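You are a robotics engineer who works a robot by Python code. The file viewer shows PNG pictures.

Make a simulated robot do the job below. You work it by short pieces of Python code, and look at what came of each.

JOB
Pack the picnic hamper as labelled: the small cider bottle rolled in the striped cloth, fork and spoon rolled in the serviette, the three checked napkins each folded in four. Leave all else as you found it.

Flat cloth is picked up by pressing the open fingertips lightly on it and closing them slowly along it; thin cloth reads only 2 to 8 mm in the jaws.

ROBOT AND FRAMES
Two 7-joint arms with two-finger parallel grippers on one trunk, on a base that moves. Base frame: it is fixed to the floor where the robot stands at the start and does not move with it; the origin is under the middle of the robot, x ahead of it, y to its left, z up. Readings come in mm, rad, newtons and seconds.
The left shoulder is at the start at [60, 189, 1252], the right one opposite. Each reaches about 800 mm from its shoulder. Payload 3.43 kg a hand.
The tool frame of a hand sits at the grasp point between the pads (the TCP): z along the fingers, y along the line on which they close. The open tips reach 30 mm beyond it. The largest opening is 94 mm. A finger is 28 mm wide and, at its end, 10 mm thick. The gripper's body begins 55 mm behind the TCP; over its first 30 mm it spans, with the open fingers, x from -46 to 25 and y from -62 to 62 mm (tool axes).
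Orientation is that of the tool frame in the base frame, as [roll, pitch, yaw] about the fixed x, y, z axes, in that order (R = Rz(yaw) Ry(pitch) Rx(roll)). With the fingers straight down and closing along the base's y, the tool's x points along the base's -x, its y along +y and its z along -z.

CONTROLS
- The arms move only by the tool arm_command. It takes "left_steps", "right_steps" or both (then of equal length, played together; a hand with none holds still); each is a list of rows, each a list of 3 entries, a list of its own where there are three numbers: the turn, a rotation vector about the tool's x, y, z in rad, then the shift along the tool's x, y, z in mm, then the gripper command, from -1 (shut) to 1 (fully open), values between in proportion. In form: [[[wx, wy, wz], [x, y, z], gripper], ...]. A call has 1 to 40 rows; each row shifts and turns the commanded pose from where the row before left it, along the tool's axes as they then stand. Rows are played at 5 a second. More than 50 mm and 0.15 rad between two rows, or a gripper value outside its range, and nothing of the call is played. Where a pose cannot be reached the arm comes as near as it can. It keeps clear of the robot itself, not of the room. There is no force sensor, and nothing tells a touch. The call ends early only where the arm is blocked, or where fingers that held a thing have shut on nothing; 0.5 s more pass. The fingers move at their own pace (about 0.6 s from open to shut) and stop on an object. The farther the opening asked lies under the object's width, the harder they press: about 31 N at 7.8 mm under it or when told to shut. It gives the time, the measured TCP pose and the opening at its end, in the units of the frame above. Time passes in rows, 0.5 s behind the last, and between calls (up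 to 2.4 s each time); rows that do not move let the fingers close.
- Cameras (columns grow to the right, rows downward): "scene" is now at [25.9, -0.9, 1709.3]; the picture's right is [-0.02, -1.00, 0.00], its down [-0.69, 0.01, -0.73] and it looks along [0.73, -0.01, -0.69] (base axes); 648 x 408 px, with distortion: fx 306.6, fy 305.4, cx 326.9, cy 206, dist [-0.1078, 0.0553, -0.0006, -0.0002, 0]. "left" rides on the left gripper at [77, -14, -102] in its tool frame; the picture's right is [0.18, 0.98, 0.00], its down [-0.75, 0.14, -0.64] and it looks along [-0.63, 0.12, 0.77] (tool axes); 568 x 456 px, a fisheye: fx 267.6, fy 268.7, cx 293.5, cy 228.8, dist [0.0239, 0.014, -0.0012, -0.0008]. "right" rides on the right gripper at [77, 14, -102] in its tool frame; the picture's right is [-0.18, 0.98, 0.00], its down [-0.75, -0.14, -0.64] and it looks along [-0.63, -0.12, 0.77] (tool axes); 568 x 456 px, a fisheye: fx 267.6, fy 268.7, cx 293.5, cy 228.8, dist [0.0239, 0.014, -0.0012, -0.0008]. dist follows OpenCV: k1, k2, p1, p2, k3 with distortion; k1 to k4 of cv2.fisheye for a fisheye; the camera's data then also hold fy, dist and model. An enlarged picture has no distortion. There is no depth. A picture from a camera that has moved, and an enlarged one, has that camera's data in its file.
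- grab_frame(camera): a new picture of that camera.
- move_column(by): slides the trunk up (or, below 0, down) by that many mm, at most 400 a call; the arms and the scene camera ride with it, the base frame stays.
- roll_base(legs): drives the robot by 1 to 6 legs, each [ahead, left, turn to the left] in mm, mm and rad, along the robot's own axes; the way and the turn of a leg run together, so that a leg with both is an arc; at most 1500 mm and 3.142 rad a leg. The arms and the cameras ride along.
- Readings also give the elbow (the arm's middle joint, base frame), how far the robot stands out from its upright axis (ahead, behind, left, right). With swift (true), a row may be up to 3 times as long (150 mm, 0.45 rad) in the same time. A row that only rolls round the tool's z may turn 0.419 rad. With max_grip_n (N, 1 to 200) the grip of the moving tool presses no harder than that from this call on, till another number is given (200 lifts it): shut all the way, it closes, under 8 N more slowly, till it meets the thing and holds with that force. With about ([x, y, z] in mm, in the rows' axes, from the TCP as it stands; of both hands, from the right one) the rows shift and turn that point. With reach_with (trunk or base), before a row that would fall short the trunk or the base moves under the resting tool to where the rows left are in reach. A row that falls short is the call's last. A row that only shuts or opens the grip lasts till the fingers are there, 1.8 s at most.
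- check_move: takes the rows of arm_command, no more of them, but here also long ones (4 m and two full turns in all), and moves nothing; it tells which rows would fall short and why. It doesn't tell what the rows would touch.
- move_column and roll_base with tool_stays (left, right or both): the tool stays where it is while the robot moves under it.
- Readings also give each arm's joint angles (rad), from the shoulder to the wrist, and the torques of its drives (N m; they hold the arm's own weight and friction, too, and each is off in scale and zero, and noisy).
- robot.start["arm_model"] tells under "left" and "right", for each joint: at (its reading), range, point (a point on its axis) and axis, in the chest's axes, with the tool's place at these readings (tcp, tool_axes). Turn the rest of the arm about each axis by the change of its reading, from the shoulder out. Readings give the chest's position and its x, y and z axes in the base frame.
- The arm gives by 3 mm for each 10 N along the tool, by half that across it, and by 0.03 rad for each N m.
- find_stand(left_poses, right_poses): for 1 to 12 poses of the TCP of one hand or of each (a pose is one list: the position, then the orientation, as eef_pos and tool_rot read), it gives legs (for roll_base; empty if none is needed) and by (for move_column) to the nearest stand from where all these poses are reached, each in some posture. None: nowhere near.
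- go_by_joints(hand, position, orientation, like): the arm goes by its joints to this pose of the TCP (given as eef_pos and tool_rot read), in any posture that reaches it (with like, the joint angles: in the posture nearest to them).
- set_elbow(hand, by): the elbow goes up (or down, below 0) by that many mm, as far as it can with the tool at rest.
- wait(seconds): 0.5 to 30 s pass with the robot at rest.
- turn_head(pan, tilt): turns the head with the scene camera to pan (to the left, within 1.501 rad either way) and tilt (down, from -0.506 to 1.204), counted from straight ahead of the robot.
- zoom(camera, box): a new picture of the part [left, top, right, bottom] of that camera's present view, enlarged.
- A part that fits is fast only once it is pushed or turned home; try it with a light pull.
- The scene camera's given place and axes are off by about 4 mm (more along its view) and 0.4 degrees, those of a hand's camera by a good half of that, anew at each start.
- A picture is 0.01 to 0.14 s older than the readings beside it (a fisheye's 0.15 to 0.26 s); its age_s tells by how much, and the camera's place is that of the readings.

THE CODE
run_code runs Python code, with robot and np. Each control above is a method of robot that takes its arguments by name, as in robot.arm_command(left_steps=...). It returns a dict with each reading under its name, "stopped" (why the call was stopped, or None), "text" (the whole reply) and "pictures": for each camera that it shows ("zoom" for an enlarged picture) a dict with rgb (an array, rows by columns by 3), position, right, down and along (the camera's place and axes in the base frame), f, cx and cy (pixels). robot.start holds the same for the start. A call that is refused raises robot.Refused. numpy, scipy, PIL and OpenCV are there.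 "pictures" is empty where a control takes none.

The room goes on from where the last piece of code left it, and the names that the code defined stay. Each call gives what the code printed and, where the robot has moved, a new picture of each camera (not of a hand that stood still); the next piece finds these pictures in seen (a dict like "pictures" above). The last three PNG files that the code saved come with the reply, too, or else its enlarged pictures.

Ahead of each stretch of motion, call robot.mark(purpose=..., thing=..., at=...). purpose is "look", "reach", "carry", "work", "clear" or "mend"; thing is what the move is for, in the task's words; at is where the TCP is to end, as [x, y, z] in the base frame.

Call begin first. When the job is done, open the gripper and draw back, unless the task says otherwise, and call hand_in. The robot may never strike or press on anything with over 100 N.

Request:
begin()

```text
The code runs in /workdir/runs/start0.
time: 0.0
left_eef_pos: [443.1, 205.8, 1158.4]
left_tool_rot: [-3.138, -0.004, -3.134]
left_gripper_width: 93.9
left_joint angles: [0.045, 0.365, 0.122, 1.838, 0.005, 0.817, -0.044]
left_joint torques: [0.58, -11.31, -7.86, -3.37, 0.06, 0.11, -0.12]
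left_elbow: [221.1, 196.2, 1525.0]
right_eef_pos: [326.9, -115.9, 1078.1]
right_tool_rot: [-3.14, -0.007, -3.136]
right_gripper_width: 93.9
right_joint angles: [-0.267, 0.162, 0.426, 2.168, 0.002, 0.391, 0.26]
right_joint torques: [0.71, -7.32, -5.54, -3.56, 0.08, 0.05, 0.11]
right_elbow: [198.0, -150.8, 1521.9]
trunk travel left (down, up): [-824.0, 166.0]
robot x, y, heading: [3.9, -1.9, 0.005]
stands out: [490.0, 230.0, 270.0, 270.0]
chest position: [1.7, 0.3, 1251.9]
chest axes: [[1.0, 0.0, -0.0014], [0.0, 1.0, -0.0002], [0.0014, 0.0002, 1.0]]
head pan, tilt: [-0.016, 0.756]
at 0 s; pictures: scene, right, left
```

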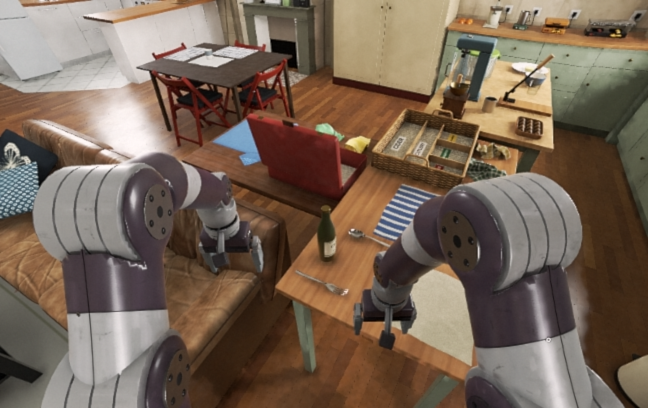

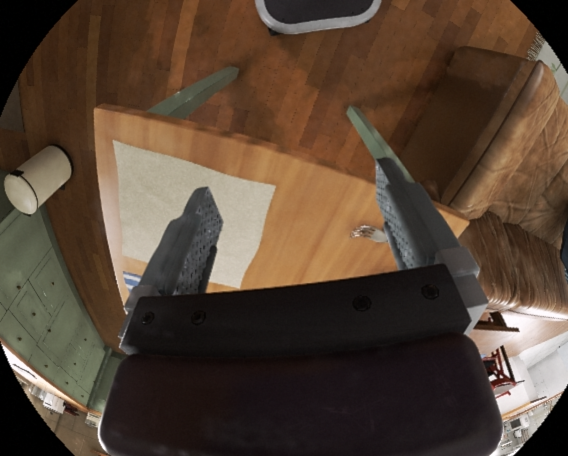

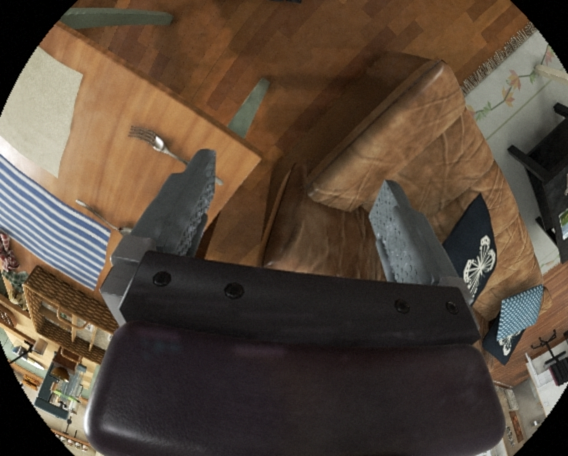

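```python
import numpy as np, cv2
from PIL import Image
print(robot.start.keys())
print(robot.start['arm_model'])
print({k:(v if k!='rgb' else v.shape) for k,v in robot.start['pictures']['scene'].items()})
z=robot.zoom(camera='scene',box=[360,90,530,200])
print(z['text'])
z2=robot.zoom(camera='scene',box=[270,170,490,340])
```

```text
dict_keys(['stopped', 'text', 'time', 'left_eef_pos', 'left_tool_rot', 'left_gripper_width', 'left_joint angles', 'left_joint torques', 'left_elbow', 'right_eef_pos', 'right_tool_rot', 'right_gripper_width', 'right_joint angles', 'right_joint torques', 'right_elbow', 'trunk travel left (down, up)', 'robot x, y, heading', 'stands out', 'chest position', 'chest axes', 'head pan, tilt', 'pictures', 'arm_model'])
{'left': {'at': [0.0459, 0.36495, 0.122, 1.83853, 0.00506, 0.81769, -0.04294], 'range': [[-2.25147, 2.25147], [-0.31416, 2.70526], [-0.45379, 1.65806], [0.03491, 2.56563], [-2.86234, 2.86234], [-2.00713, 0.95993], [-3.00197, 3.00197]], 'point': [[58.4, 188.5, -99.5], [58.3, 188.5, 0.5], [114.7, 191.1, 148.9], [219.3, 195.9, 273.1], [306.1, 199.9, 239.2], [440.1, 206.0, 113.4], [440.1, 205.8, 43.4]], 'axis': [[-0.0014, -0.0002, 1.0], [-0.0459, 0.9989, 0.0002], [-0.0459, 0.9989, 0.0002], [-0.0459, 0.9989, 0.0002], [-0.7287, -0.0336, 0.684], [-0.0494, 0.9988, -0.0035], [-0.0001, 0.0035, 1.0]], 'slides': [False, False, False, False, False, False, False], 'tcp': [440.2, 205.3, -91.6], 'tool_axes': [[-1.0, -0.0065, 0.0], [-0.0065, 1.0, -0.0035], [0.0001, -0.0035, -1.0]]}, 'right': {'at': [-0.26704, 0.16319, 0.42569, 2.16787, 0.00087, 0.39095, 0.26023], 'range': [[-2.25147, 2.25147], [-0.31416, 2.70526], [-0.45379, 1.65806], [0.03491, 2.56563], [-2.86234, 2.86234], [-2.00713, 0.95993], [-3.00197, 3.00197]], 'point': [[58.4, -189.1, -99.6], [58.3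, -189.1, 0.4], [83.0, -182.4, 157.1], [195.7, -151.5, 270.1], [258.1, -134.5, 202.9], [324.9, -116.2, 32.6], [324.6, -116.3, -37.4]], 'axis': [[0.0014, 0.0002, -1.0], [-0.2638, 0.9646, -0.0001], [-0.2638, 0.9646, -0.0001], [-0.2638, 0.9646, -0.0001], [0.3634, 0.0993, -0.9263], [-0.263, 0.9648, 0.0002], [-0.0045, -0.001, -1.0]], 'slides': [False, False, False, False, False, False, False], 'tcp': [324.0, -116.4, -172.4], 'tool_axes': [[-1.0, -0.0059, 0.0045], [-0.0059, 1.0, -0.001], [-0.0045, -0.001, -1.0]]}}
{'position': array([ 2.5900e+01, -9.0000e-01,  1.7093e+03]), 'right': array([-1.510e-02, -9.999e-01,  3.000e-04]), 'down': array([-0.6862,  0.0102, -0.7273]), 'along': array([ 0.7272, -0.0112, -0.6863]), 'f': 306.6, 'cx': 326.9, 'cy': 206.0, 'fy': 305.4, 'dist': array([-0.1078,  0.0553, -0.0006, -0.0002,  0.    ]), 'model': 'radial', 'age_s': 0.054, 'rgb': (408, 648, 3)}
3.54 times; it has an f, cx and cy of its own
at 0 s; pictures: 002_zoom.png, 003_zoom.png
```

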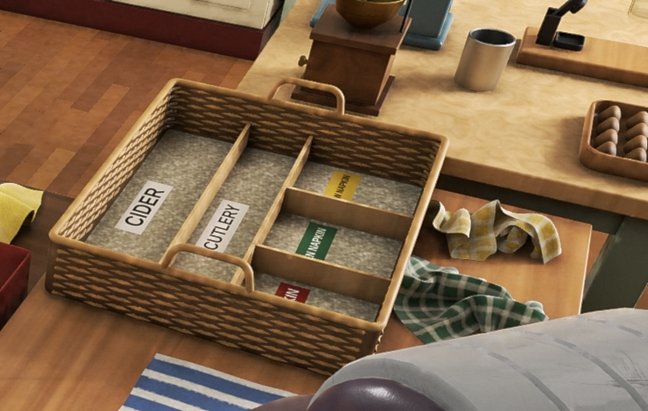

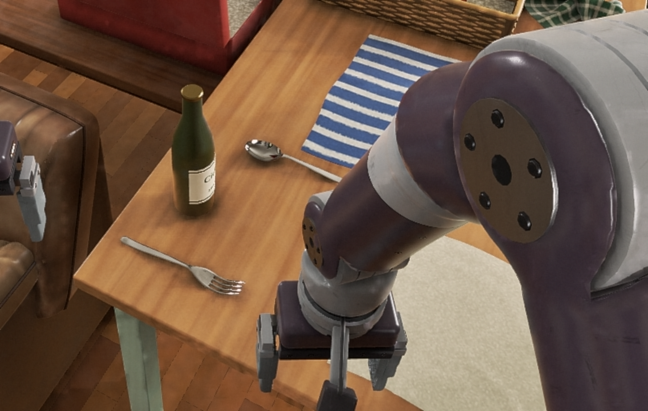

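```python
from scipy.spatial.transform import Rotation as Rot
def ray(p,u,v):
    K=np.array([[p['f'],0,p['cx']],[0,p.get('fy',p['f']),p['cy']],[0,0,1.]])
    pt=np.array([[[u,v]]],float)
    m=p.get('model')
    if m=='fisheye':
        n=cv2.fisheye.undistortPoints(pt,K,np.array(p['dist'],float))[0,0]
    elif m=='radial':
        n=cv2.undistortPointsIter(pt,K,np.array(p['dist'],float),None,None,(3,100,1e-9))[0,0]
    else:
        n=np.array([(u-p['cx'])/p['f'],(v-p['cy'])/p.get('fy',p['f'])])
    d=n[0]*np.array(p['right'])+n[1]*np.array(p['down'])+np.array(p['along'])
    return np.array(p['position'],float),d/np.linalg.norm(d)
def onz(p,u,v,z):
    o,d=ray(p,u,v); return o+d*(z-o[2])/d[2]
def proj(p,X):
    X=np.atleast_2d(np.array(X,float))-np.array(p['position'])
    C=np.stack([X@np.array(p['right']),X@np.array(p['down']),X@np.array(p['along'])],1)
    K=np.array([[p['f'],0,p['cx']],[0,p.get('fy',p['f']),p['cy']],[0,0,1.]])
    m=p.get('model')
    if m=='fisheye':
        r=np.hypot(C[:,0],C[:,1]); th=np.arctan2(r,C[:,2]); k=p['dist']
        td=th*(1+k[0]*th**2+k[1]*th**4+k[2]*th**6+k[3]*th**8)
        s=td/np.maximum(r,1e-9)
        return np.stack([K[0,0]*C[:,0]*s+K[0,2],K[1,1]*C[:,1]*s+K[1,2]],1)
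    d=np.array(p['dist'],float) if m=='radial' else np.zeros(5)
    return cv2.projectPoints(C.reshape(-1,1,3),np.zeros(3),np.zeros(3),K,d)[0].reshape(-1,2)
def tri(*obs):
    A=np.zeros((3,3));b=np.zeros(3);rs=[]
    for p,u,v in obs:
        o,d=ray(p,u,v);M=np.eye(3)-np.outer(d,d);A+=M;b+=M@o;rs.append((o,M))
    X=np.linalg.solve(A,b)
    return X,[round(float(np.linalg.norm(M@(X-o))),1) for o,M in rs]
np.set_printoptions(precision=3,suppress=True,linewidth=160)
S0=robot.start['pictures']
print({k:(v if k!='rgb' else v.shape) for k,v in S0['left'].items()})
print({k:(v if k!='rgb' else v.shape) for k,v in z2['pictures']['zoom'].items()})
zl=robot.zoom(camera='left',box=[0,20,280,300])['pictures']['zoom']
zr=robot.zoom(camera='right',box=[70,80,330,330])['pictures']['zoom']
zs=z2['pictures']['zoom']; zh=z['pictures']['zoom']
print(tri((S0['scene'],275,288),(S0['left'],263,158),(S0['right'],470,221)))
```

```text
{'position': array([ 366.1,  190.7, 1260.4]), 'right': array([-0.192,  0.982, -0.003]), 'down': array([0.753, 0.149, 0.641]), 'along': array([ 0.629,  0.12 , -0.768]), 'f': 267.6, 'cx': 293.5, 'cy': 228.8, 'fy': 268.7, 'dist': array([ 0.024,  0.014, -0.001, -0.001]), 'model': 'fisheye', 'age_s': 0.166, 'rgb': (456, 568, 3)}
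{'position': array([  25.9,   -0.9, 1709.3]), 'right': array([-0.015, -1.   ,  0.   ]), 'down': array([-0.686,  0.01 , -0.727]), 'along': array([ 0.727, -0.011, -0.686]), 'f': 708.5, 'cx': 194.5, 'cy': 85.8, 'age_s': 0.054, 'rgb': (411, 648, 3)}
(array([564.628, 168.608, 839.761]), [9.7, 6.8, 3.5])
at 0 s; pictures: 004_zoom.png, 005_zoom.png
```

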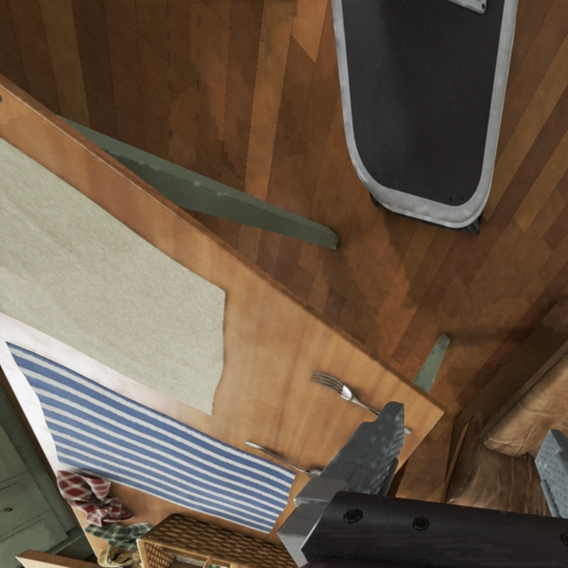

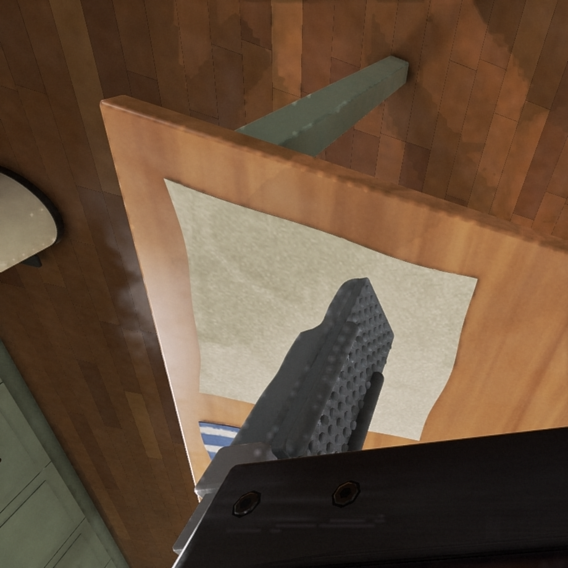

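```python
print('serv corner',tri((zl,224,291),(zr,477,278)))
print('serv corner2',tri((zl,212,415),(zr,420,440)))
print('fork handle end',tri((zs,122,239),(zl,411,433)))
print('fork tine',tri((zs,243,288),(zl,311,377),(S0['right'],351,233)))
print('table corner',tri((zs,75,279),(zl,444,411)))
print('stripe corner',tri((zs,370,35),(zl,270,534)))
print('stripe corner',tri((zs,302,150),(zl,295,473)))
def ortho(p,z,xr,yr,s=1.0,R=None,O=None):
    # image up = +x, image left = +y (in frame R,O)
    xs=np.arange(xr[1],xr[0],-s); ys=np.arange(yr[1],yr[0],-s)
    X,Y=np.meshgrid(xs,ys,indexing='ij')
    P=np.stack([X.ravel(),Y.ravel(),np.full(X.size,float(z))],1)
    if R is not None: P=P@R.T+O
    uv=proj(p,P).astype(np.float32)
    bad=((P-p['position'])@p['along'])<1
    if p.get('model')=='radial':
        C=P-p['position']; bad|=np.hypot(C@p['right'],C@p['down'])>1.6*(C@p['along'])
    uv[bad]=-10
    im=cv2.remap(np.ascontiguousarray(p['rgb']),uv[:,0].reshape(X.shape),uv[:,1].reshape(X.shape),cv2.INTER_CUBIC)
    return im
def grid(im,xr,yr,s=1.0,step=100):
    im=im.copy()
    for x in range(int(np.ceil(xr[0]/step))*step,int(xr[1])+1,step):
        r=int(round((xr[1]-x)/s)); ov=im.copy(); cv2.line(ov,(0,r),(im.shape[1],r),(0,255,255),1); im=cv2.addWeighted(ov,.35,im,.65,0); cv2.putText(im,str(x),(2,r-2),0,.4,(255,255,0),1)
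    for y in range(int(np.ceil(yr[0]/step))*step,int(yr[1])+1,step):
        c=int(round((yr[1]-y)/s)); ov=im.copy(); cv2.line(ov,(c,0),(c,im.shape[0]),(0,255,255),1); im=cv2.addWeighted(ov,.35,im,.65,0); cv2.putText(im,str(y),(c+2,12),0,.4,(255,255,0),1)
    return im
def save(im,n): Image.fromarray(im).save(n)
xr=(100,1700);yr=(-1100,300)
save(grid(ortho(S0['scene'],840,xr,yr,2),xr,yr,2),'a.png')
save(grid(ortho(S0['left'],840,xr,yr,2),xr,yr,2),'b.png')
save(grid(ortho(S0['right'],840,xr,yr,2),xr,yr,2),'c.png')
```

```text
serv corner (array([ 438.511, -162.065,  848.581]), [0.4, 0.4])
serv corner2 (array([ 661.15 , -287.838,  846.157]), [1.2, 1.2])
fork handle end (array([654.634,  99.736, 798.189]), [1.6, 1.6])
fork tine (array([536.195, -66.318, 857.589]), [9.0, 3.6, 6.2])
table corner (array([597.856, 168.898, 774.688]), [1.3, 1.3])
stripe corner (array([1124.601, -363.959,  818.927]), [9.6, 9.6])
stripe corner (array([ 815.613, -191.966,  820.964]), [5.3, 5.3])
at 0 s; pictures: a.png, b.png, c.png
```

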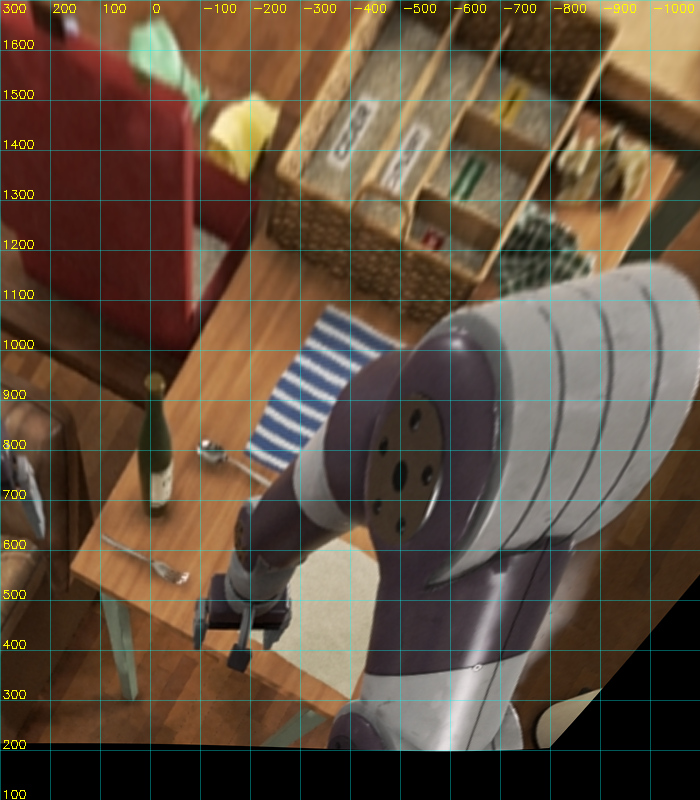

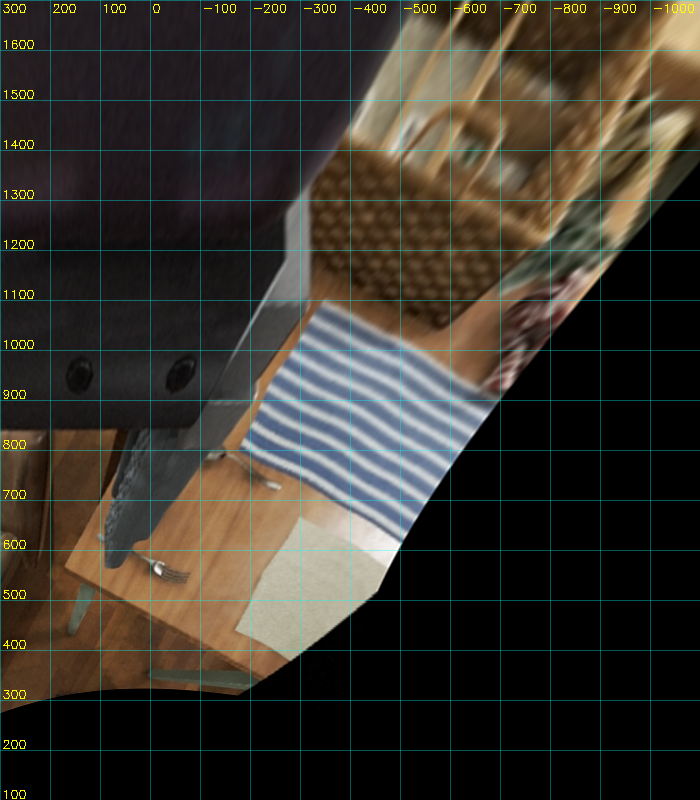

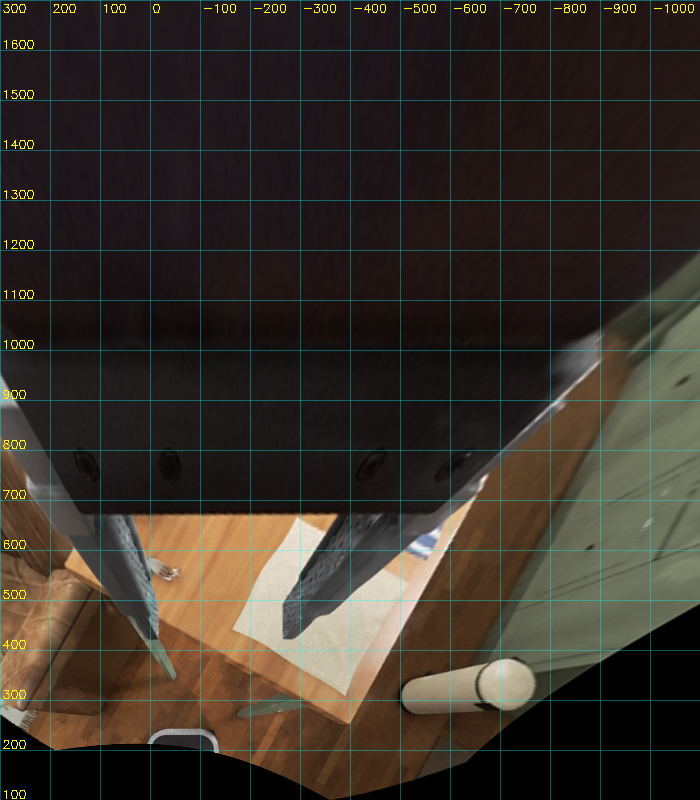

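```python
robot.mark(purpose='look',thing='aisle beside the table',at=[326.9,-115.9,1078.1])
r=robot.turn_head(pan=-1.25,tilt=0.8)
print(r['text'])
```

```text
time: 1.8
left_eef_pos: [443.3, 206.1, 1158.5]
left_tool_rot: [-3.138, -0.004, -3.134]
left_gripper_width: 93.9
left_joint angles: [0.047, 0.367, 0.122, 1.836, 0.005, 0.82, -0.044]
left_joint torques: [0.55, -11.5, -7.75, -3.34, 0.04, 0.1, -0.11]
left_elbow: [222.0, 195.9, 1523.9]
right_eef_pos: [327.1, -115.6, 1078.3]
right_tool_rot: [-3.14, -0.008, -3.136]
right_gripper_width: 93.9
right_joint angles: [-0.267, 0.164, 0.424, 2.166, 0.002, 0.394, 0.262]
right_joint torques: [0.72, -7.44, -5.67, -3.55, 0.09, 0.02, 0.09]
right_elbow: [198.0, -150.8, 1521.9]
trunk travel left (down, up): [-824.0, 166.0]
robot x, y, heading: [3.9, -1.9, 0.005]
stands out: [490.0, 230.0, 270.0, 270.0]
chest position: [1.7, 0.3, 1251.9]
chest axes: [[1.0, 0.0, -0.0014], [0.0, 1.0, -0.0002], [0.0014, 0.0002, 1.0]]
head pan, tilt: [-1.248, 0.798]
at 2 s; pictures: scene
```

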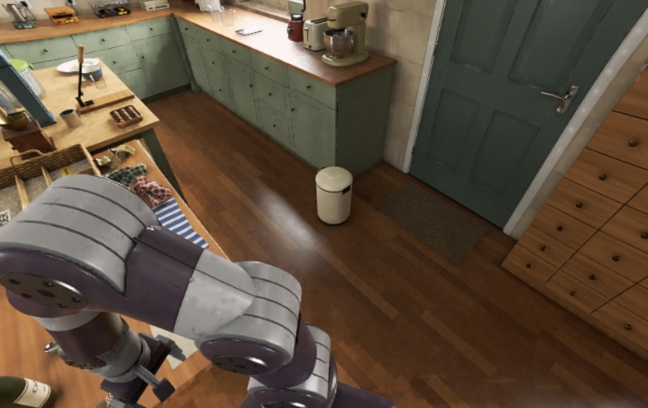

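```python
p=seen['scene']; P1=p
for n,(u,v) in dict(bin=(334,222),cab=(320,172),cab2=(190,90),dresser=(502,268)).items(): print(n,onz(p,u,v,0))
zz=robot.zoom(camera='scene',box=[70,125,230,260])['pictures']['zoom']
xr=(100,1700);yr=(-1300,100)
save(grid(ortho(p,847,xr,yr,2),xr,yr,2),'a.png')
save(zz['rgb'],'b.png')
```

```text
bin [  390.008 -1512.981     0.   ]
cab [  680.953 -2028.522     0.   ]
cab2 [ 2838.899 -3085.071     0.   ]
dresser [ -801.026 -1474.45     -0.   ]
at 2 s; pictures: a.png, b.png
```

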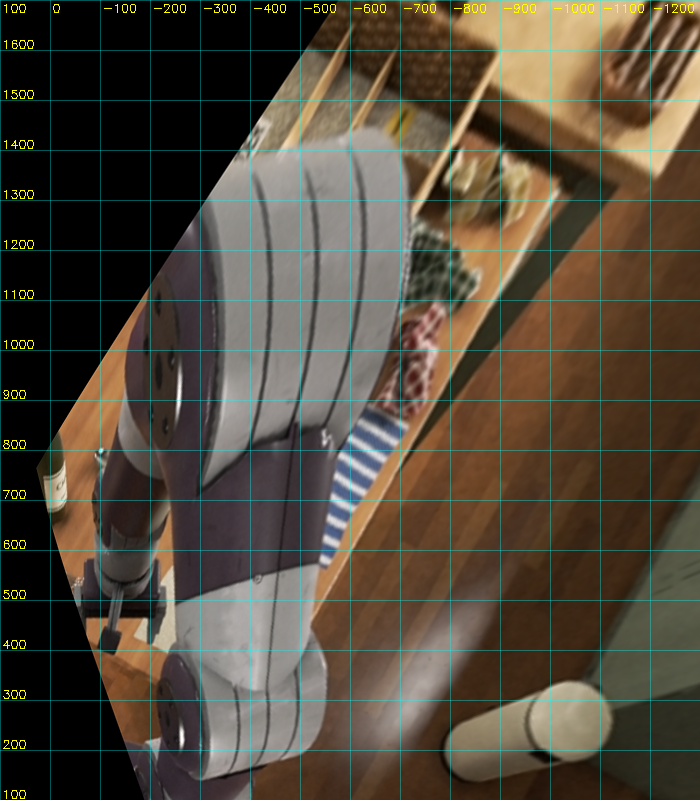

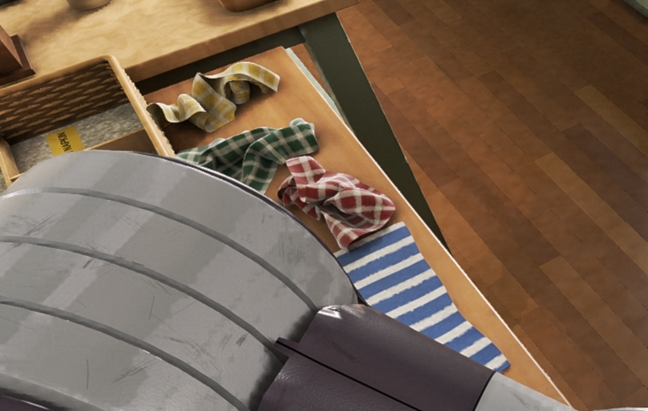

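```python
zr2=robot.zoom(camera='right',box=[220,0,420,200])['pictures']['zoom']
zl2=robot.zoom(camera='left',box=[160,0,360,200])['pictures']['zoom']
save(zr2['rgb'],'a.png');save(zl2['rgb'],'b.png')
for z_ in (0,100,200,300): print(z_,onz(zl,425,222,z_),onz(S0['right'],315,30,z_), onz(zl,345,100,z_),onz(zl,505,100,z_))
print('legs',tri((zl,337,241),(zr,400,68)),onz(zl,337,241,0),onz(zl,445,338,0))
print('bottle',onz(zs,196,213,847))
b=onz(zs,196,205,847);o,d=ray(zs,191,90); t=(b[0]-o[0])/d[0]; print(b,o+d*t)
```

```text
0 [210.788 -23.929   0.   ] [222.622 -11.872   0.   ] [   2.951 -283.005    0.   ] [-91.621 204.489   0.   ]
100 [223.11   -6.901 100.   ] [225.052 -19.485 100.   ] [  31.764 -245.421  100.   ] [-55.306 203.395 100.   ]
200 [235.433  10.128 200.   ] [227.483 -27.099 200.   ] [  60.576 -207.837  200.   ] [-18.99  202.301 200.   ]
300 [247.755  27.157 300.   ] [229.914 -34.713 300.   ] [  89.388 -170.254  300.   ] [ 17.325 201.207 300.   ]
legs (array([ 328.32 , -375.822,  -22.415]), [0.2, 0.2]) [ 329.124 -365.996    0.   ] [580.11   96.688   0.   ]
bottle [663.458 -13.024 847.   ]
[678.195 -13.27  847.   ] [ 678.195   -6.492 1086.403]
at 2 s; pictures: a.png, b.png
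```

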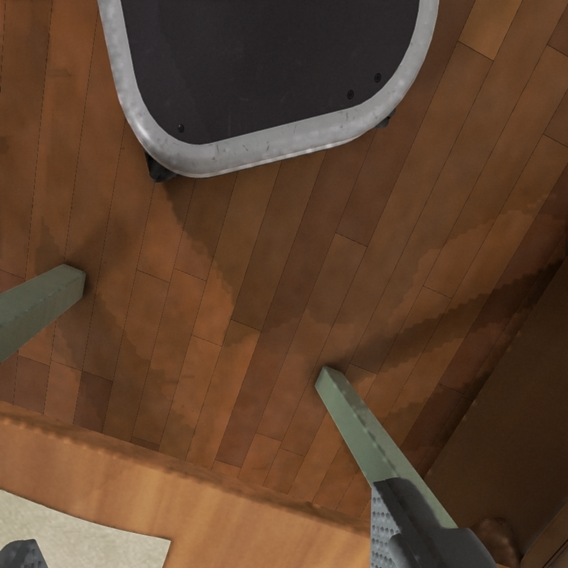

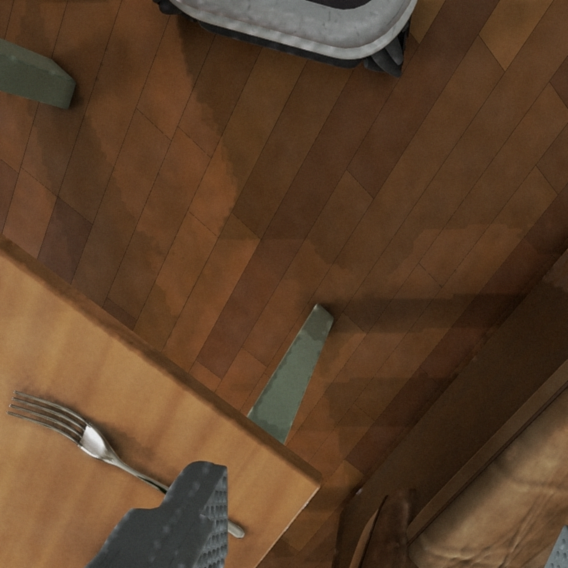

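```python
TH=-0.528
RW=Rot.from_euler('z',TH).as_matrix(); OW=np.array([250.,-395.,0.])
ZT=847.
def W2B(p): return RW@np.array(p,float)+OW
def B2W(p): return RW.T@(np.array(p,float)-OW)
def toolR(z,y):
    z=np.array(z,float);z/=np.linalg.norm(z);y=np.array(y,float);y=y-z*(y@z);y/=np.linalg.norm(y)
    return np.stack([np.cross(y,z),y,z],1)
def Rx(a): return Rot.from_euler('x',a,degrees=True).as_matrix()
def Ry(a): return Rot.from_euler('y',a,degrees=True).as_matrix()
def Rz(a): return Rot.from_euler('z',a,degrees=True).as_matrix()
RD=toolR([0,0,-1],[-1,0,0])   # fingers down, camera toward robot (robot faces +Y of table frame)
def pose6(p,R): return list(map(float,W2B(p)))+list(map(float,Rot.from_matrix(RW@R).as_euler('xyz')))
def rob(r):
    x,y,h=r['robot x, y, heading']; q=B2W([x,y,0]); return np.array([q[0],q[1],h-TH])
print(rob(r))
fs=robot.find_stand(left_poses=[pose6([480,50,880],RD),pose6([480,440,880],RD)],right_poses=[pose6([620,50,880],RD),pose6([620,440,880],RD)])
print(fs)
fs=robot.find_stand(left_poses=[pose6([90,500,880],RD)])
print(fs)
```

```text
[-410.632  215.579    0.533]
{'stopped': None, 'text': 'legs: None\nby: None', 'legs': None, 'by': None, 'pictures': {}}
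{'stopped': None, 'text': 'legs: [[150.0, 0.0, 0.0]]\nby: 0.0', 'legs': [[150.0, 0.0, 0.0]], 'by': 0.0, 'pictures': {}}
at 2 s; pictures: scene
```

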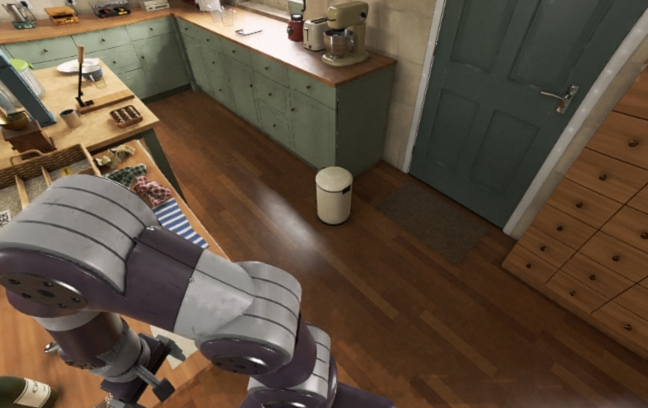

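```python
def leg(a,b):
    d=np.array(b[:2])-np.array(a[:2]); t=b[2]-a[2]
    c,s=np.cos(a[2]),np.sin(a[2]); d=np.array([c*d[0]+s*d[1],-s*d[0]+c*d[1]])
    if abs(t)>1e-4:
        V=np.array([[np.sin(t),-(1-np.cos(t))],[1-np.cos(t),np.sin(t)]])/t
        d=np.linalg.solve(V,d)
    return [float(d[0]),float(d[1]),float(t)]
a0=rob(r); a1=np.array([-280,-250,1.0]); a2=np.array([200,-370,np.pi/2])
L=[leg(a0,a1),leg(a1,a2)]; print(L)
robot.mark(purpose='reach',thing='cider bottle',at=list(W2B([200,70,1158])))
r=robot.roll_base(legs=L)
print(r['text']); print(rob(r))
r=robot.turn_head(pan=-0.2,tilt=0.9)
```

```text
[[-230.92756935241323, -429.8809449286228, 0.46699999999999997], [20.26703312388224, -501.1441208352655, 0.5707963267948966]]
time: 7.7
left_eef_pos: [274.9, -324.9, 1158.7]
left_tool_rot: [-3.138, -0.003, -2.096]
left_gripper_width: 93.9
left_joint angles: [0.045, 0.367, 0.122, 1.838, 0.005, 0.819, -0.044]
left_joint torques: [0.64, -10.95, -7.73, -3.49, 0.03, 0.14, -0.08]
left_elbow: [170.1, -520.9, 1524.0]
right_eef_pos: [493.1, -588.6, 1077.8]
right_tool_rot: [-3.14, -0.009, -2.096]
right_gripper_width: 93.9
right_joint angles: [-0.267, 0.164, 0.426, 2.168, 0.002, 0.391, 0.26]
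right_joint torques: [0.78, -7.05, -5.44, -3.76, 0.15, 0.04, 0.05]
right_elbow: [457.0, -716.9, 1520.9]
trunk travel left (down, up): [-824.0, 166.0]
robot x, y, heading: [227.4, -814.1, 1.039]
stands out: [490.0, 260.0, 270.0, 270.0]
chest position: [228.0, -810.2, 1251.6]
chest axes: [[0.5072, 0.8619, -0.0013], [-0.8619, 0.5072, 0.0004], [0.001, 0.0009, 1.0]]
head pan, tilt: [-1.248, 0.798]
[ 191.623 -373.411    1.567]
at 9 s; pictures: scene, right, left
```

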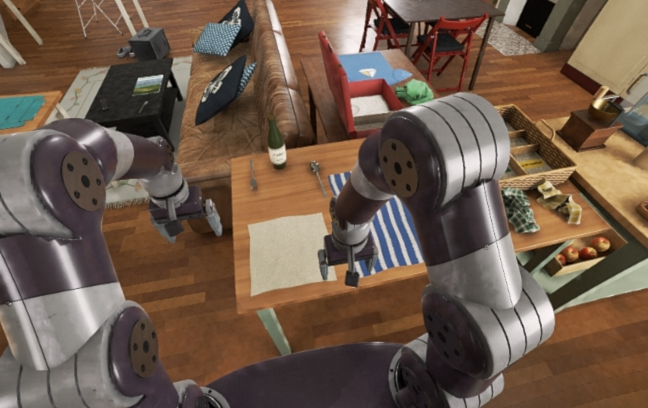

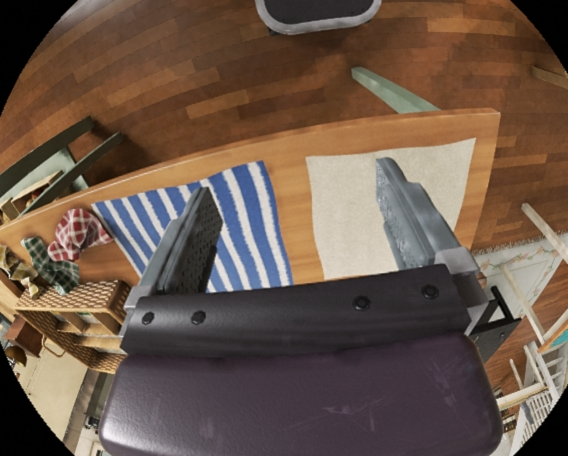

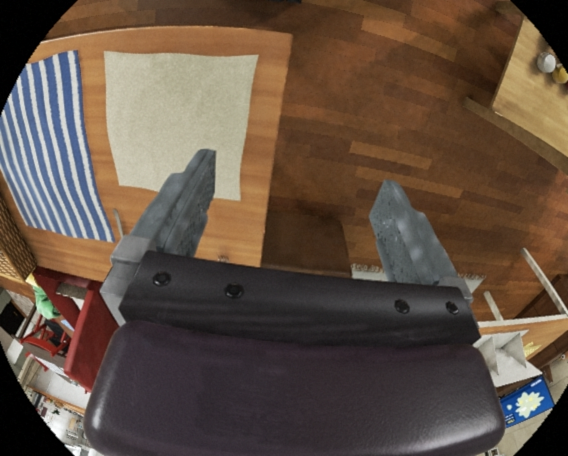

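```python
S1=dict(seen)
def top(p,ur,vr,z=None,s=1.0,step=100,g=True):
    z=ZT if z is None else z
    us=np.arange(ur[0],ur[1],s); vs=np.arange(vr[1],vr[0],-s)
    V,U=np.meshgrid(vs,us,indexing='ij')
    P=np.stack([U.ravel(),V.ravel(),np.full(U.size,float(z))],1)@RW.T+OW
    uv=proj(p,P).astype(np.float32)
    C=P-p['position']
    if p.get('model')!='fisheye':
        uv[np.hypot(C@p['right'],C@p['down'])>1.6*(C@p['along'])]=-10
    im=cv2.remap(np.ascontiguousarray(p['rgb']),uv[:,0].reshape(U.shape),uv[:,1].reshape(U.shape),cv2.INTER_CUBIC)
    if g:
        ov=im.copy()
        for u in range(int(np.ceil(ur[0]/step))*step,int(ur[1])+1,step):
            c=int(round((u-ur[0])/s)); cv2.line(ov,(c,0),(c,im.shape[0]),(0,255,255),1)
        for v in range(int(np.ceil(vr[0]/step))*step,int(vr[1])+1,step):
            c=int(round((vr[1]-v)/s)); cv2.line(ov,(0,c),(im.shape[1],c),(0,255,255),1)
        im=cv2.addWeighted(ov,.3,im,.7,0)
        for u in range(int(np.ceil(ur[0]/step))*step,int(ur[1])+1,step):
            cv2.putText(im,str(u),(int((u-ur[0])/s)+2,12),0,.4,(255,255,0),1)
        for v in range(int(np.ceil(vr[0]/step))*step,int(vr[1])+1,step):
            cv2.putText(im,str(v),(2,int((vr[1]-v)/s)-2),0,.4,(255,255,0),1)
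    return im
def triW(*o):
    X,e=tri(*o); return B2W(X),e
def onW(p,u,v,z=None): return B2W(onz(p,u,v,ZT if z is None else z))
def zoom(c,box): return robot.zoom(camera=c,box=[int(b) for b in box])['pictures']['zoom']
A=zoom('scene',[225,105,375,200]); Bz=zoom('left',[50,10,310,270]); C=zoom('right',[240,70,510,340])
save(A['rgb'],'a.png');save(Bz['rgb'],'b.png');save(C['rgb'],'c.png')
```

```text
at 9 s; pictures: a.png, b.png, c.png
```

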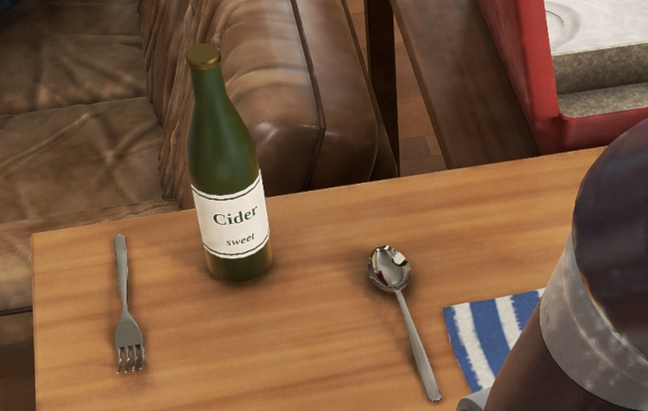

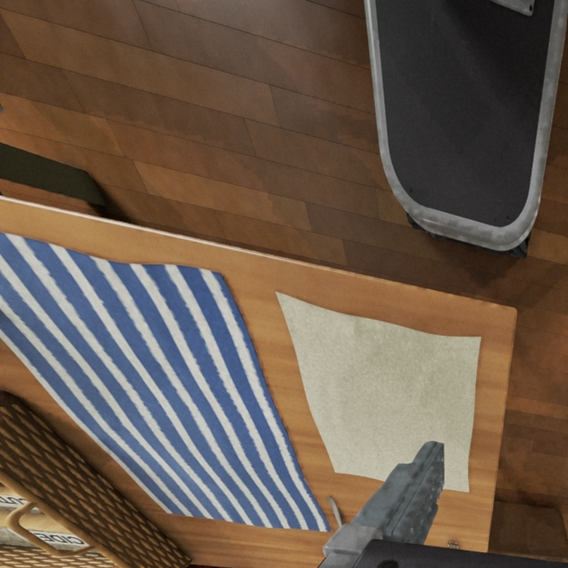

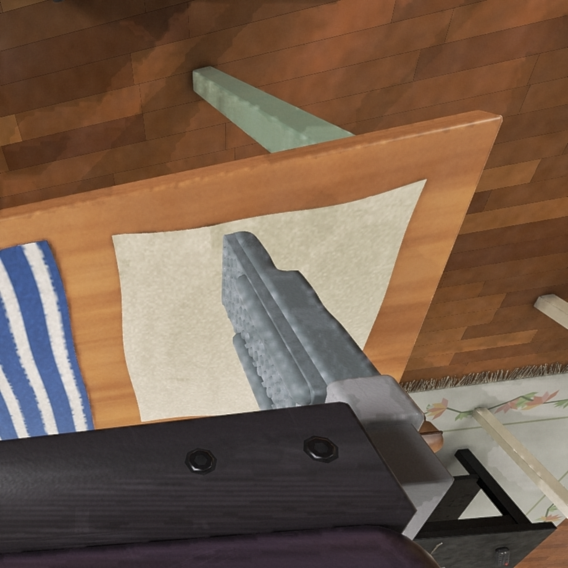

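```python
print(triW((Bz,276,292),(C,112,235)))
print(triW((Bz,481,337),(C,427,179)))
print(triW((Bz,334,473),(C,140,421)))
print(triW((Bz,221,273),(C,48,241)))
print('corner',triW((Bz,516,311),(C,502,118)))
print('cap',triW((A,203,52),(zs,191,90)))
print('fork end',triW((A,120,235),(zs,122,239)))
print('stripe',triW((A,443,307),(zs,302,150),(Bz,331,531)))
print('spoon tip',triW((A,385,245),(zs,245,145)))
for n,(u,v) in dict(bfront=(240,281),bl=(207,264),br=(272,255),fe=(120,235),ft=(130,374),st=(385,245),se=(436,402),tc=(32,234),te=(600,148)).items(): print(n,onW(A,u,v))
ur=(-50,1300);vr=(-50,700)
save(top(S1['scene'],ur,vr,s=1.5),'a.png');save(top(S1['left'],ur,vr,s=1.5),'b.png');save(top(S1['right'],ur,vr,s=1.5),'c.png')
```

```text
(array([305.3  ,  29.97 , 845.969]), [0.3, 0.3])
(array([ 47.504,  28.025, 844.048]), [1.4, 1.4])
(array([309.406, 293.71 , 841.861]), [1.7, 1.7])
(array([361.532,  23.886, 848.815]), [0.5, 0.5])
corner (array([  4.965,  -7.906, 840.634]), [1.5, 1.5])
cap (array([ 196.119,  564.186, 1064.036]), [1.4, 1.4])
fork end (array([ 85.453, 620.036, 829.466]), [4.2, 4.2])
stripe (array([368.029, 457.452, 839.831]), [6.9, 5.9, 8.4])
spoon tip (array([333.628, 541.558, 840.045]), [5.3, 5.3])
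bfront [195.754 520.299 847.   ]
bl [167.856 548.97  847.   ]
br [229.075 548.716 847.   ]
fe [ 89.955 605.374 847.   ]
ft [ 89.407 425.566 847.   ]
st [335.968 540.61  847.   ]
se [344.578 340.523 847.   ]
tc [  7.483 623.779 847.   ]
te [575.753 636.876 847.   ]
at 9 s; pictures: a.png, b.png, c.png
```

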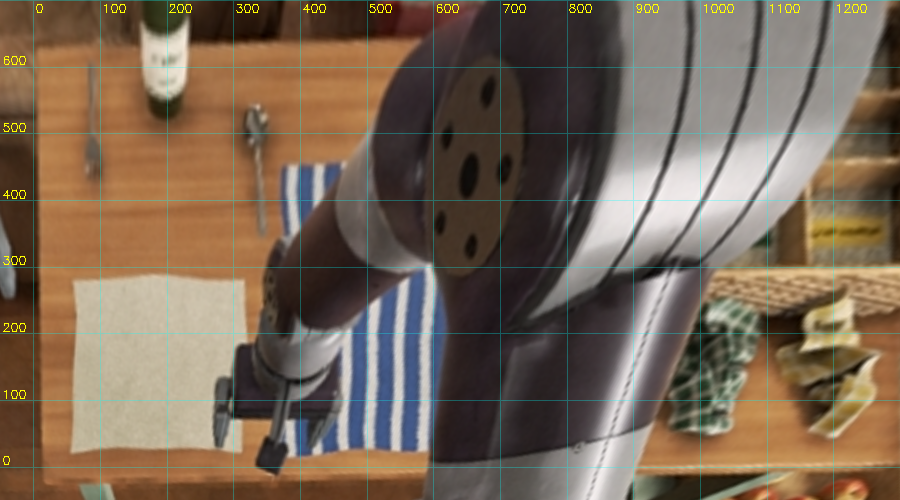

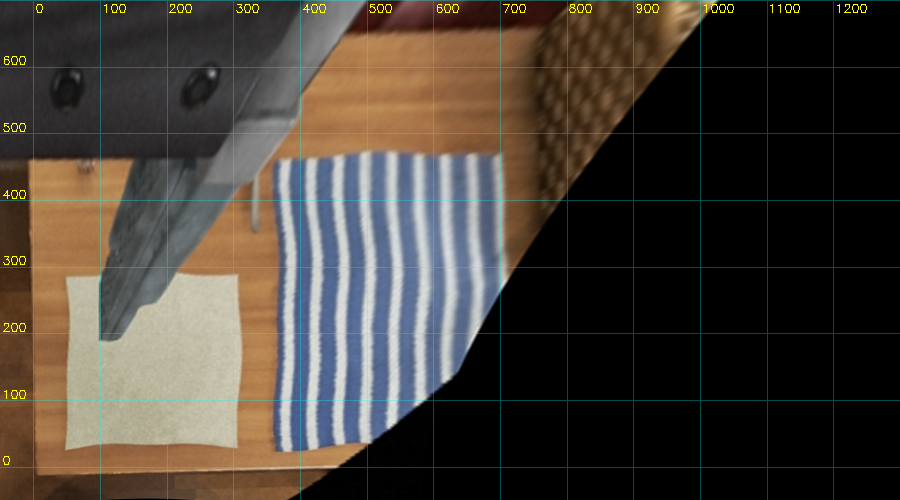

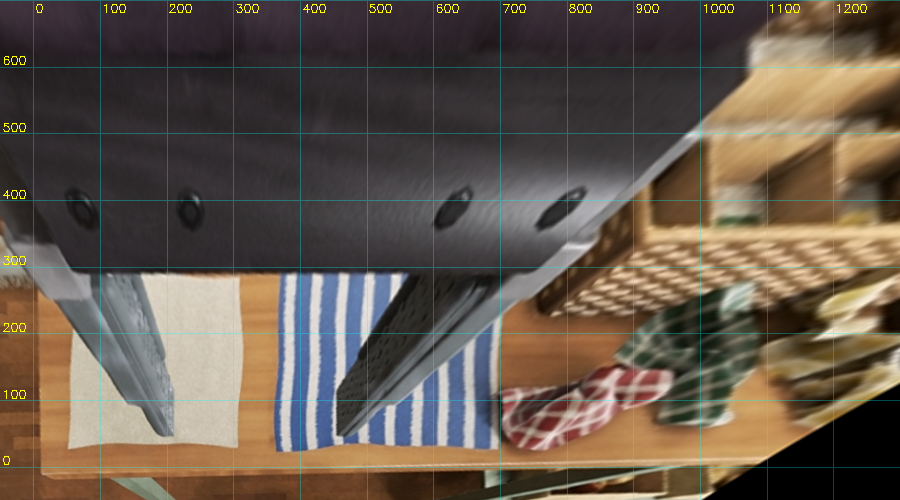

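```python
ZT=844.
ST={'r':r}
def upd(res):
    if 'left_eef_pos' in res: ST['r']=res
    if res.get('stopped'): print('STOPPED:',res['stopped'])
    return res
def cur(h):
    q=ST['r']; return B2W(q[h+'_eef_pos']), RW.T@Rot.from_euler('xyz',q[h+'_tool_rot']).as_matrix()
def wid(h): return ST['r'][h+'_gripper_width']
GR={'left':94.,'right':94.}
CMD={}
def plan(paths,v=200.,w=0.6,blend=0.4,start=None,dur=None):
    hs=list(paths); n=len(paths[hs[0]])
    K={h:[ (start[h] if start and h in start else cur(h))+(GR[h],) ]+[(np.array(a,float),np.array(b,float),float(c)) for a,b,c in paths[h]] for h in hs}
    vs=v if hasattr(v,'__len__') else [v]*n
    T=[0.]
    for i in range(n):
        d=0.1
        for h in hs:
            a,b=K[h][i],K[h][i+1]
            d=max(d,np.linalg.norm(b[0]-a[0])/vs[i],Rot.from_matrix(a[1].T@b[1]).magnitude()/w)
        if dur is not None and dur[i]: d=max(d,dur[i])
        T.append(T[-1]+d)
    T=np.array(T); N=max(1,int(np.ceil((T[-1]+blend)/0.2-1e-6))); T*=max(N*0.2-blend,0.01)/T[-1]
    from scipy.spatial.transform import Slerp
    out={};poses={}
    for h in hs:
        P=np.array([k[0] for k in K[h]]); sl=Slerp(T,Rot.from_matrix(np.array([k[1] for k in K[h]]))); G=np.array([k[2] for k in K[h]])
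        p0,R0=K[h][0][:2]; rows=[];ps=[]
        for j in range(1,N+1):
            ts=np.clip(j*0.2-np.linspace(0,blend,9),0,T[-1])
            p=np.array([np.interp(ts,T,P[:,k]).mean() for k in range(3)]); R=sl(ts).mean().as_matrix(); g=np.interp(ts,T,G).mean()
            rows.append([[float(x) for x in Rot.from_matrix(R0.T@R).as_rotvec()],[float(x) for x in R0.T@(p-p0)],float(np.clip(g/47-1,-1,1))])
            p0,R0=p,R; ps.append((p,R,g))
        out[h]=rows;poses[h]=ps
    return out,poses
def rep(hs=('left','right')):
    for h in hs:
        p,R=cur(h); s=f"{h} p={p.round(1)} z={R[:,2].round(2)} y={R[:,1].round(2)} w={wid(h)} q={np.round(ST['r'][h+'_joint angles'],2)}"
        if h in CMD: s+=f" err={(p-CMD[h][0]).round(1)} rerr={np.degrees(Rot.from_matrix(R@CMD[h][1].T).as_rotvec()).round(1)}"
        print(s)
def go(L=None,R=None,v=200.,w=0.6,blend=0.4,dur=None,fromcmd=False,check=False,quiet=False,**kw):
    paths={}
    if L: paths['left']=L
    if R: paths['right']=R
    rows,poses=plan(paths,v,w,blend,start=CMD if fromcmd else None,dur=dur)
    N=len(next(iter(rows.values())))
    if check:
        k=int(np.ceil(N/40)); rr={}
        for h in paths:
            p0,R0=CMD[h] if fromcmd else cur(h); l=[]
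            for p,R_,g in poses[h][::-1][::k][::-1]:
                l.append([[float(x) for x in Rot.from_matrix(R0.T@R_).as_rotvec()],[float(x) for x in R0.T@(p-p0)],float(np.clip(g/47-1,-1,1))]); p0,R0=p,R_
            rr[h+'_steps']=l
        print(N,'rows;',robot.check_move(**rr)['text']); return
    for i in range(0,N,40):
        res=upd(robot.arm_command(**{h+'_steps':rows[h][i:i+40] for h in rows},**kw))
        for h in paths:
            q=poses[h][min(i+40,N)-1]; CMD[h]=(q[0],q[1]); GR[h]=q[2]
        if res.get('stopped'): print(res['text']); break
    if not quiet: rep(tuple(paths))
    return res
def mark(purpose,thing,at): robot.mark(purpose=purpose,thing=thing,at=[float(x) for x in W2B(at)])
def drive(u,v,h=np.pi/2,**kw):
    res=upd(robot.roll_base(legs=[leg(rob(ST['r']),[u,v,h])],**kw)); CMD.clear(); print('robot',rob(res)); return res
mark('reach','cider bottle',[197,552,930])
r=drive(520,-205); print(r['text'])
r=upd(robot.turn_head(pan=0.1,tilt=0.95))
```

```text
robot [ 524.759 -207.015    1.567]
time: 11.9
left_eef_pos: [643.4, -350.9, 1158.9]
left_tool_rot: [-3.136, -0.002, -2.096]
left_gripper_width: 93.9
left_joint angles: [0.045, 0.365, 0.122, 1.84, 0.005, 0.819, -0.044]
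left_joint torques: [0.24, -10.96, -7.98, -3.51, 0.17, 0.16, -0.15]
left_elbow: [541.0, -546.9, 1525.1]
right_eef_pos: [861.8, -614.4, 1078.4]
right_tool_rot: [-3.138, -0.007, -2.096]
right_gripper_width: 93.9
right_joint angles: [-0.267, 0.162, 0.426, 2.169, 0.002, 0.391, 0.26]
right_joint torques: [1.37, -6.93, -5.74, -3.62, 0.0, 0.07, 0.15]
right_elbow: [829.0, -742.9, 1521.9]
trunk travel left (down, up): [-824.0, 166.0]
robot x, y, heading: [599.0, -838.2, 1.039]
stands out: [490.0, 260.0, 270.0, 270.0]
chest position: [596.7, -835.5, 1251.6]
chest axes: [[0.507, 0.862, -0.0003], [-0.862, 0.507, -0.0015], [-0.0011, 0.001, 1.0]]
head pan, tilt: [-0.199, 0.901]
at 13 s; pictures: scene, right, left
```

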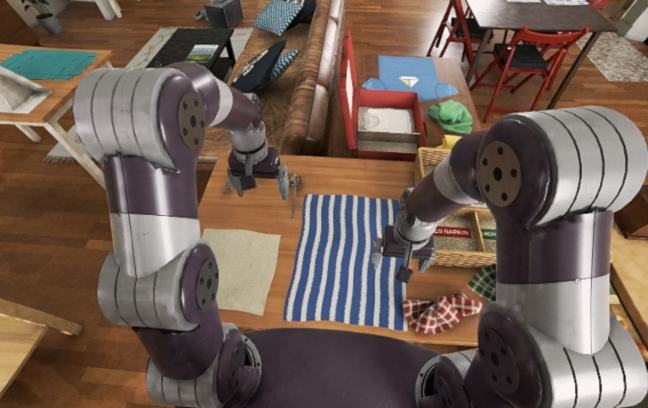

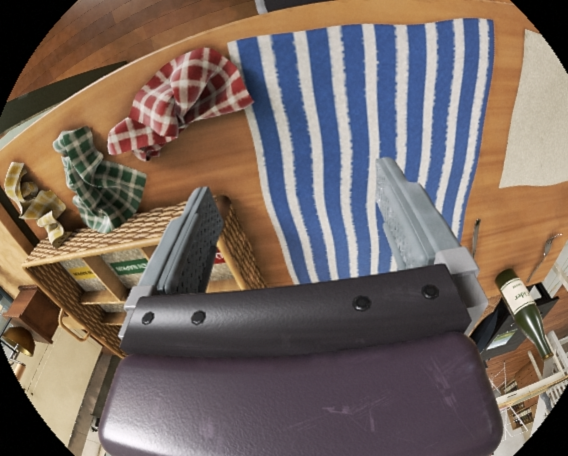

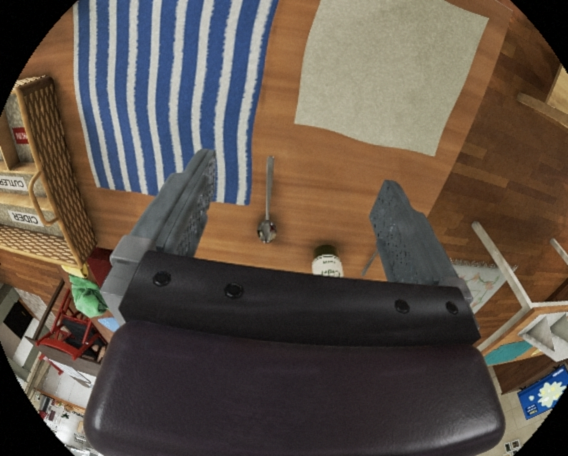

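```python
S2=dict(seen)
A=zoom('left',[340,160,460,280]); Bz=zoom('left',[120,135,240,255]); C=zoom('scene',[360,140,510,290])
save(A['rgb'],'a.png');save(Bz['rgb'],'b.png');save(C['rgb'],'c.png')
```

```text
at 13 s; pictures: a.png, b.png, c.png
```

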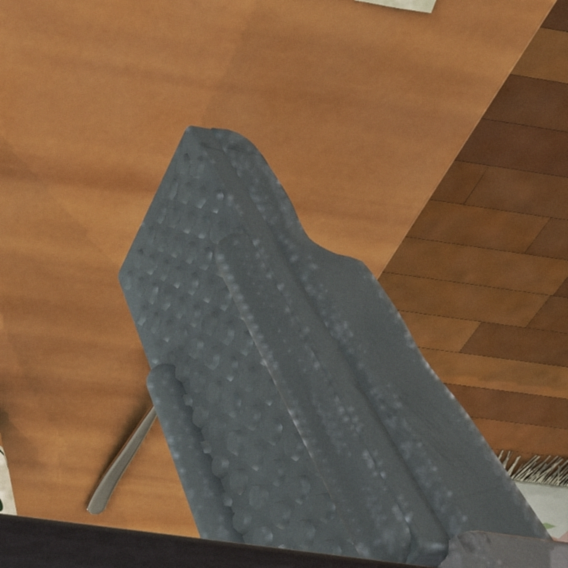

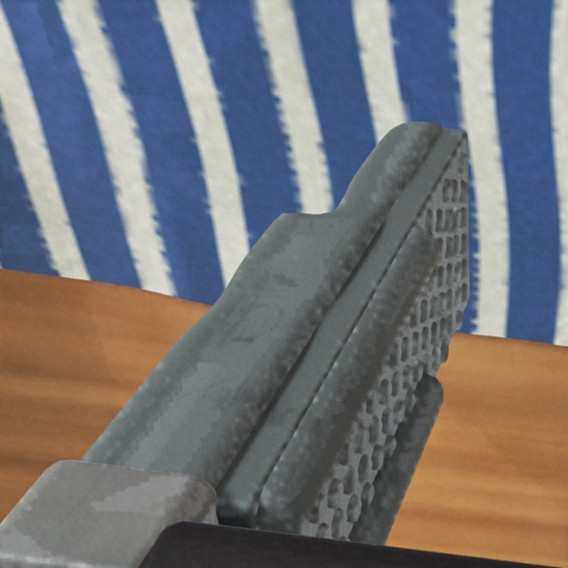

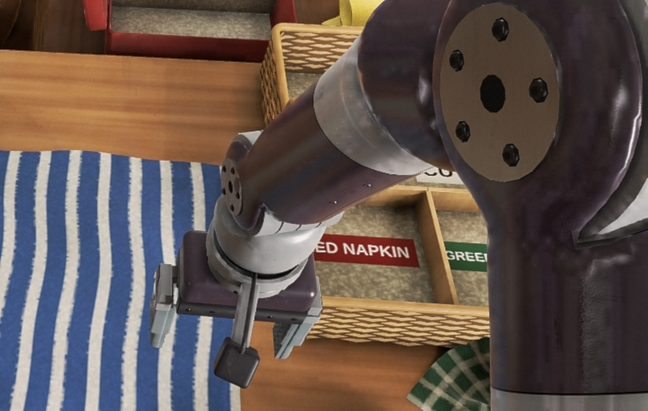

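```python
def intool(h,p,u,v,axis,val):
    o,d=ray(p,u,v); P,R=cur(h); o=R.T@(B2W(o)-P); d=R.T@RW.T@d
    return o+d*(val-o[axis])/d[axis]
for uv in [(190,126),(119,277),(150,368),(225,237)]: print(intool('left',A,*uv,1,47))
for uv in [(466,131),(468,305)]: print(intool('left',Bz,*uv,1,-47))
print(intool('left',Bz,405,124,0,14),intool('left',Bz,335,212,0,14),intool('left',Bz,283,214,0,14))
A=zoom('left',[290,220,370,300]); Bz=zoom('right',[480,255,568,370])
save(A['rgb'],'a.png');save(Bz['rgb'],'b.png')
RG=Rx(70)@RD
print(RG[:,2],RG[:,0])
go(L=[([230,400,1010],Rx(55)@RD,94),([197,470,965],RG,94),([197,555,932],RG,94)],check=True)
```

```text
[19.834 47.    20.964]
[-5.84 47.   20.92]
[-6.276 47.     1.319]
[16.307 47.     0.298]
[ 11.84  -47.     37.773]
[-18.897 -47.     38.091]
[ 14.    -54.036  32.034] [ 14.    -54.817   5.452] [ 14.    -59.925   3.104]
[ 0.     0.94  -0.342] [ 0.    -0.342 -0.94 ]
15 rows; every row is in reach
at 13 s; pictures: scene, a.png, b.png
```

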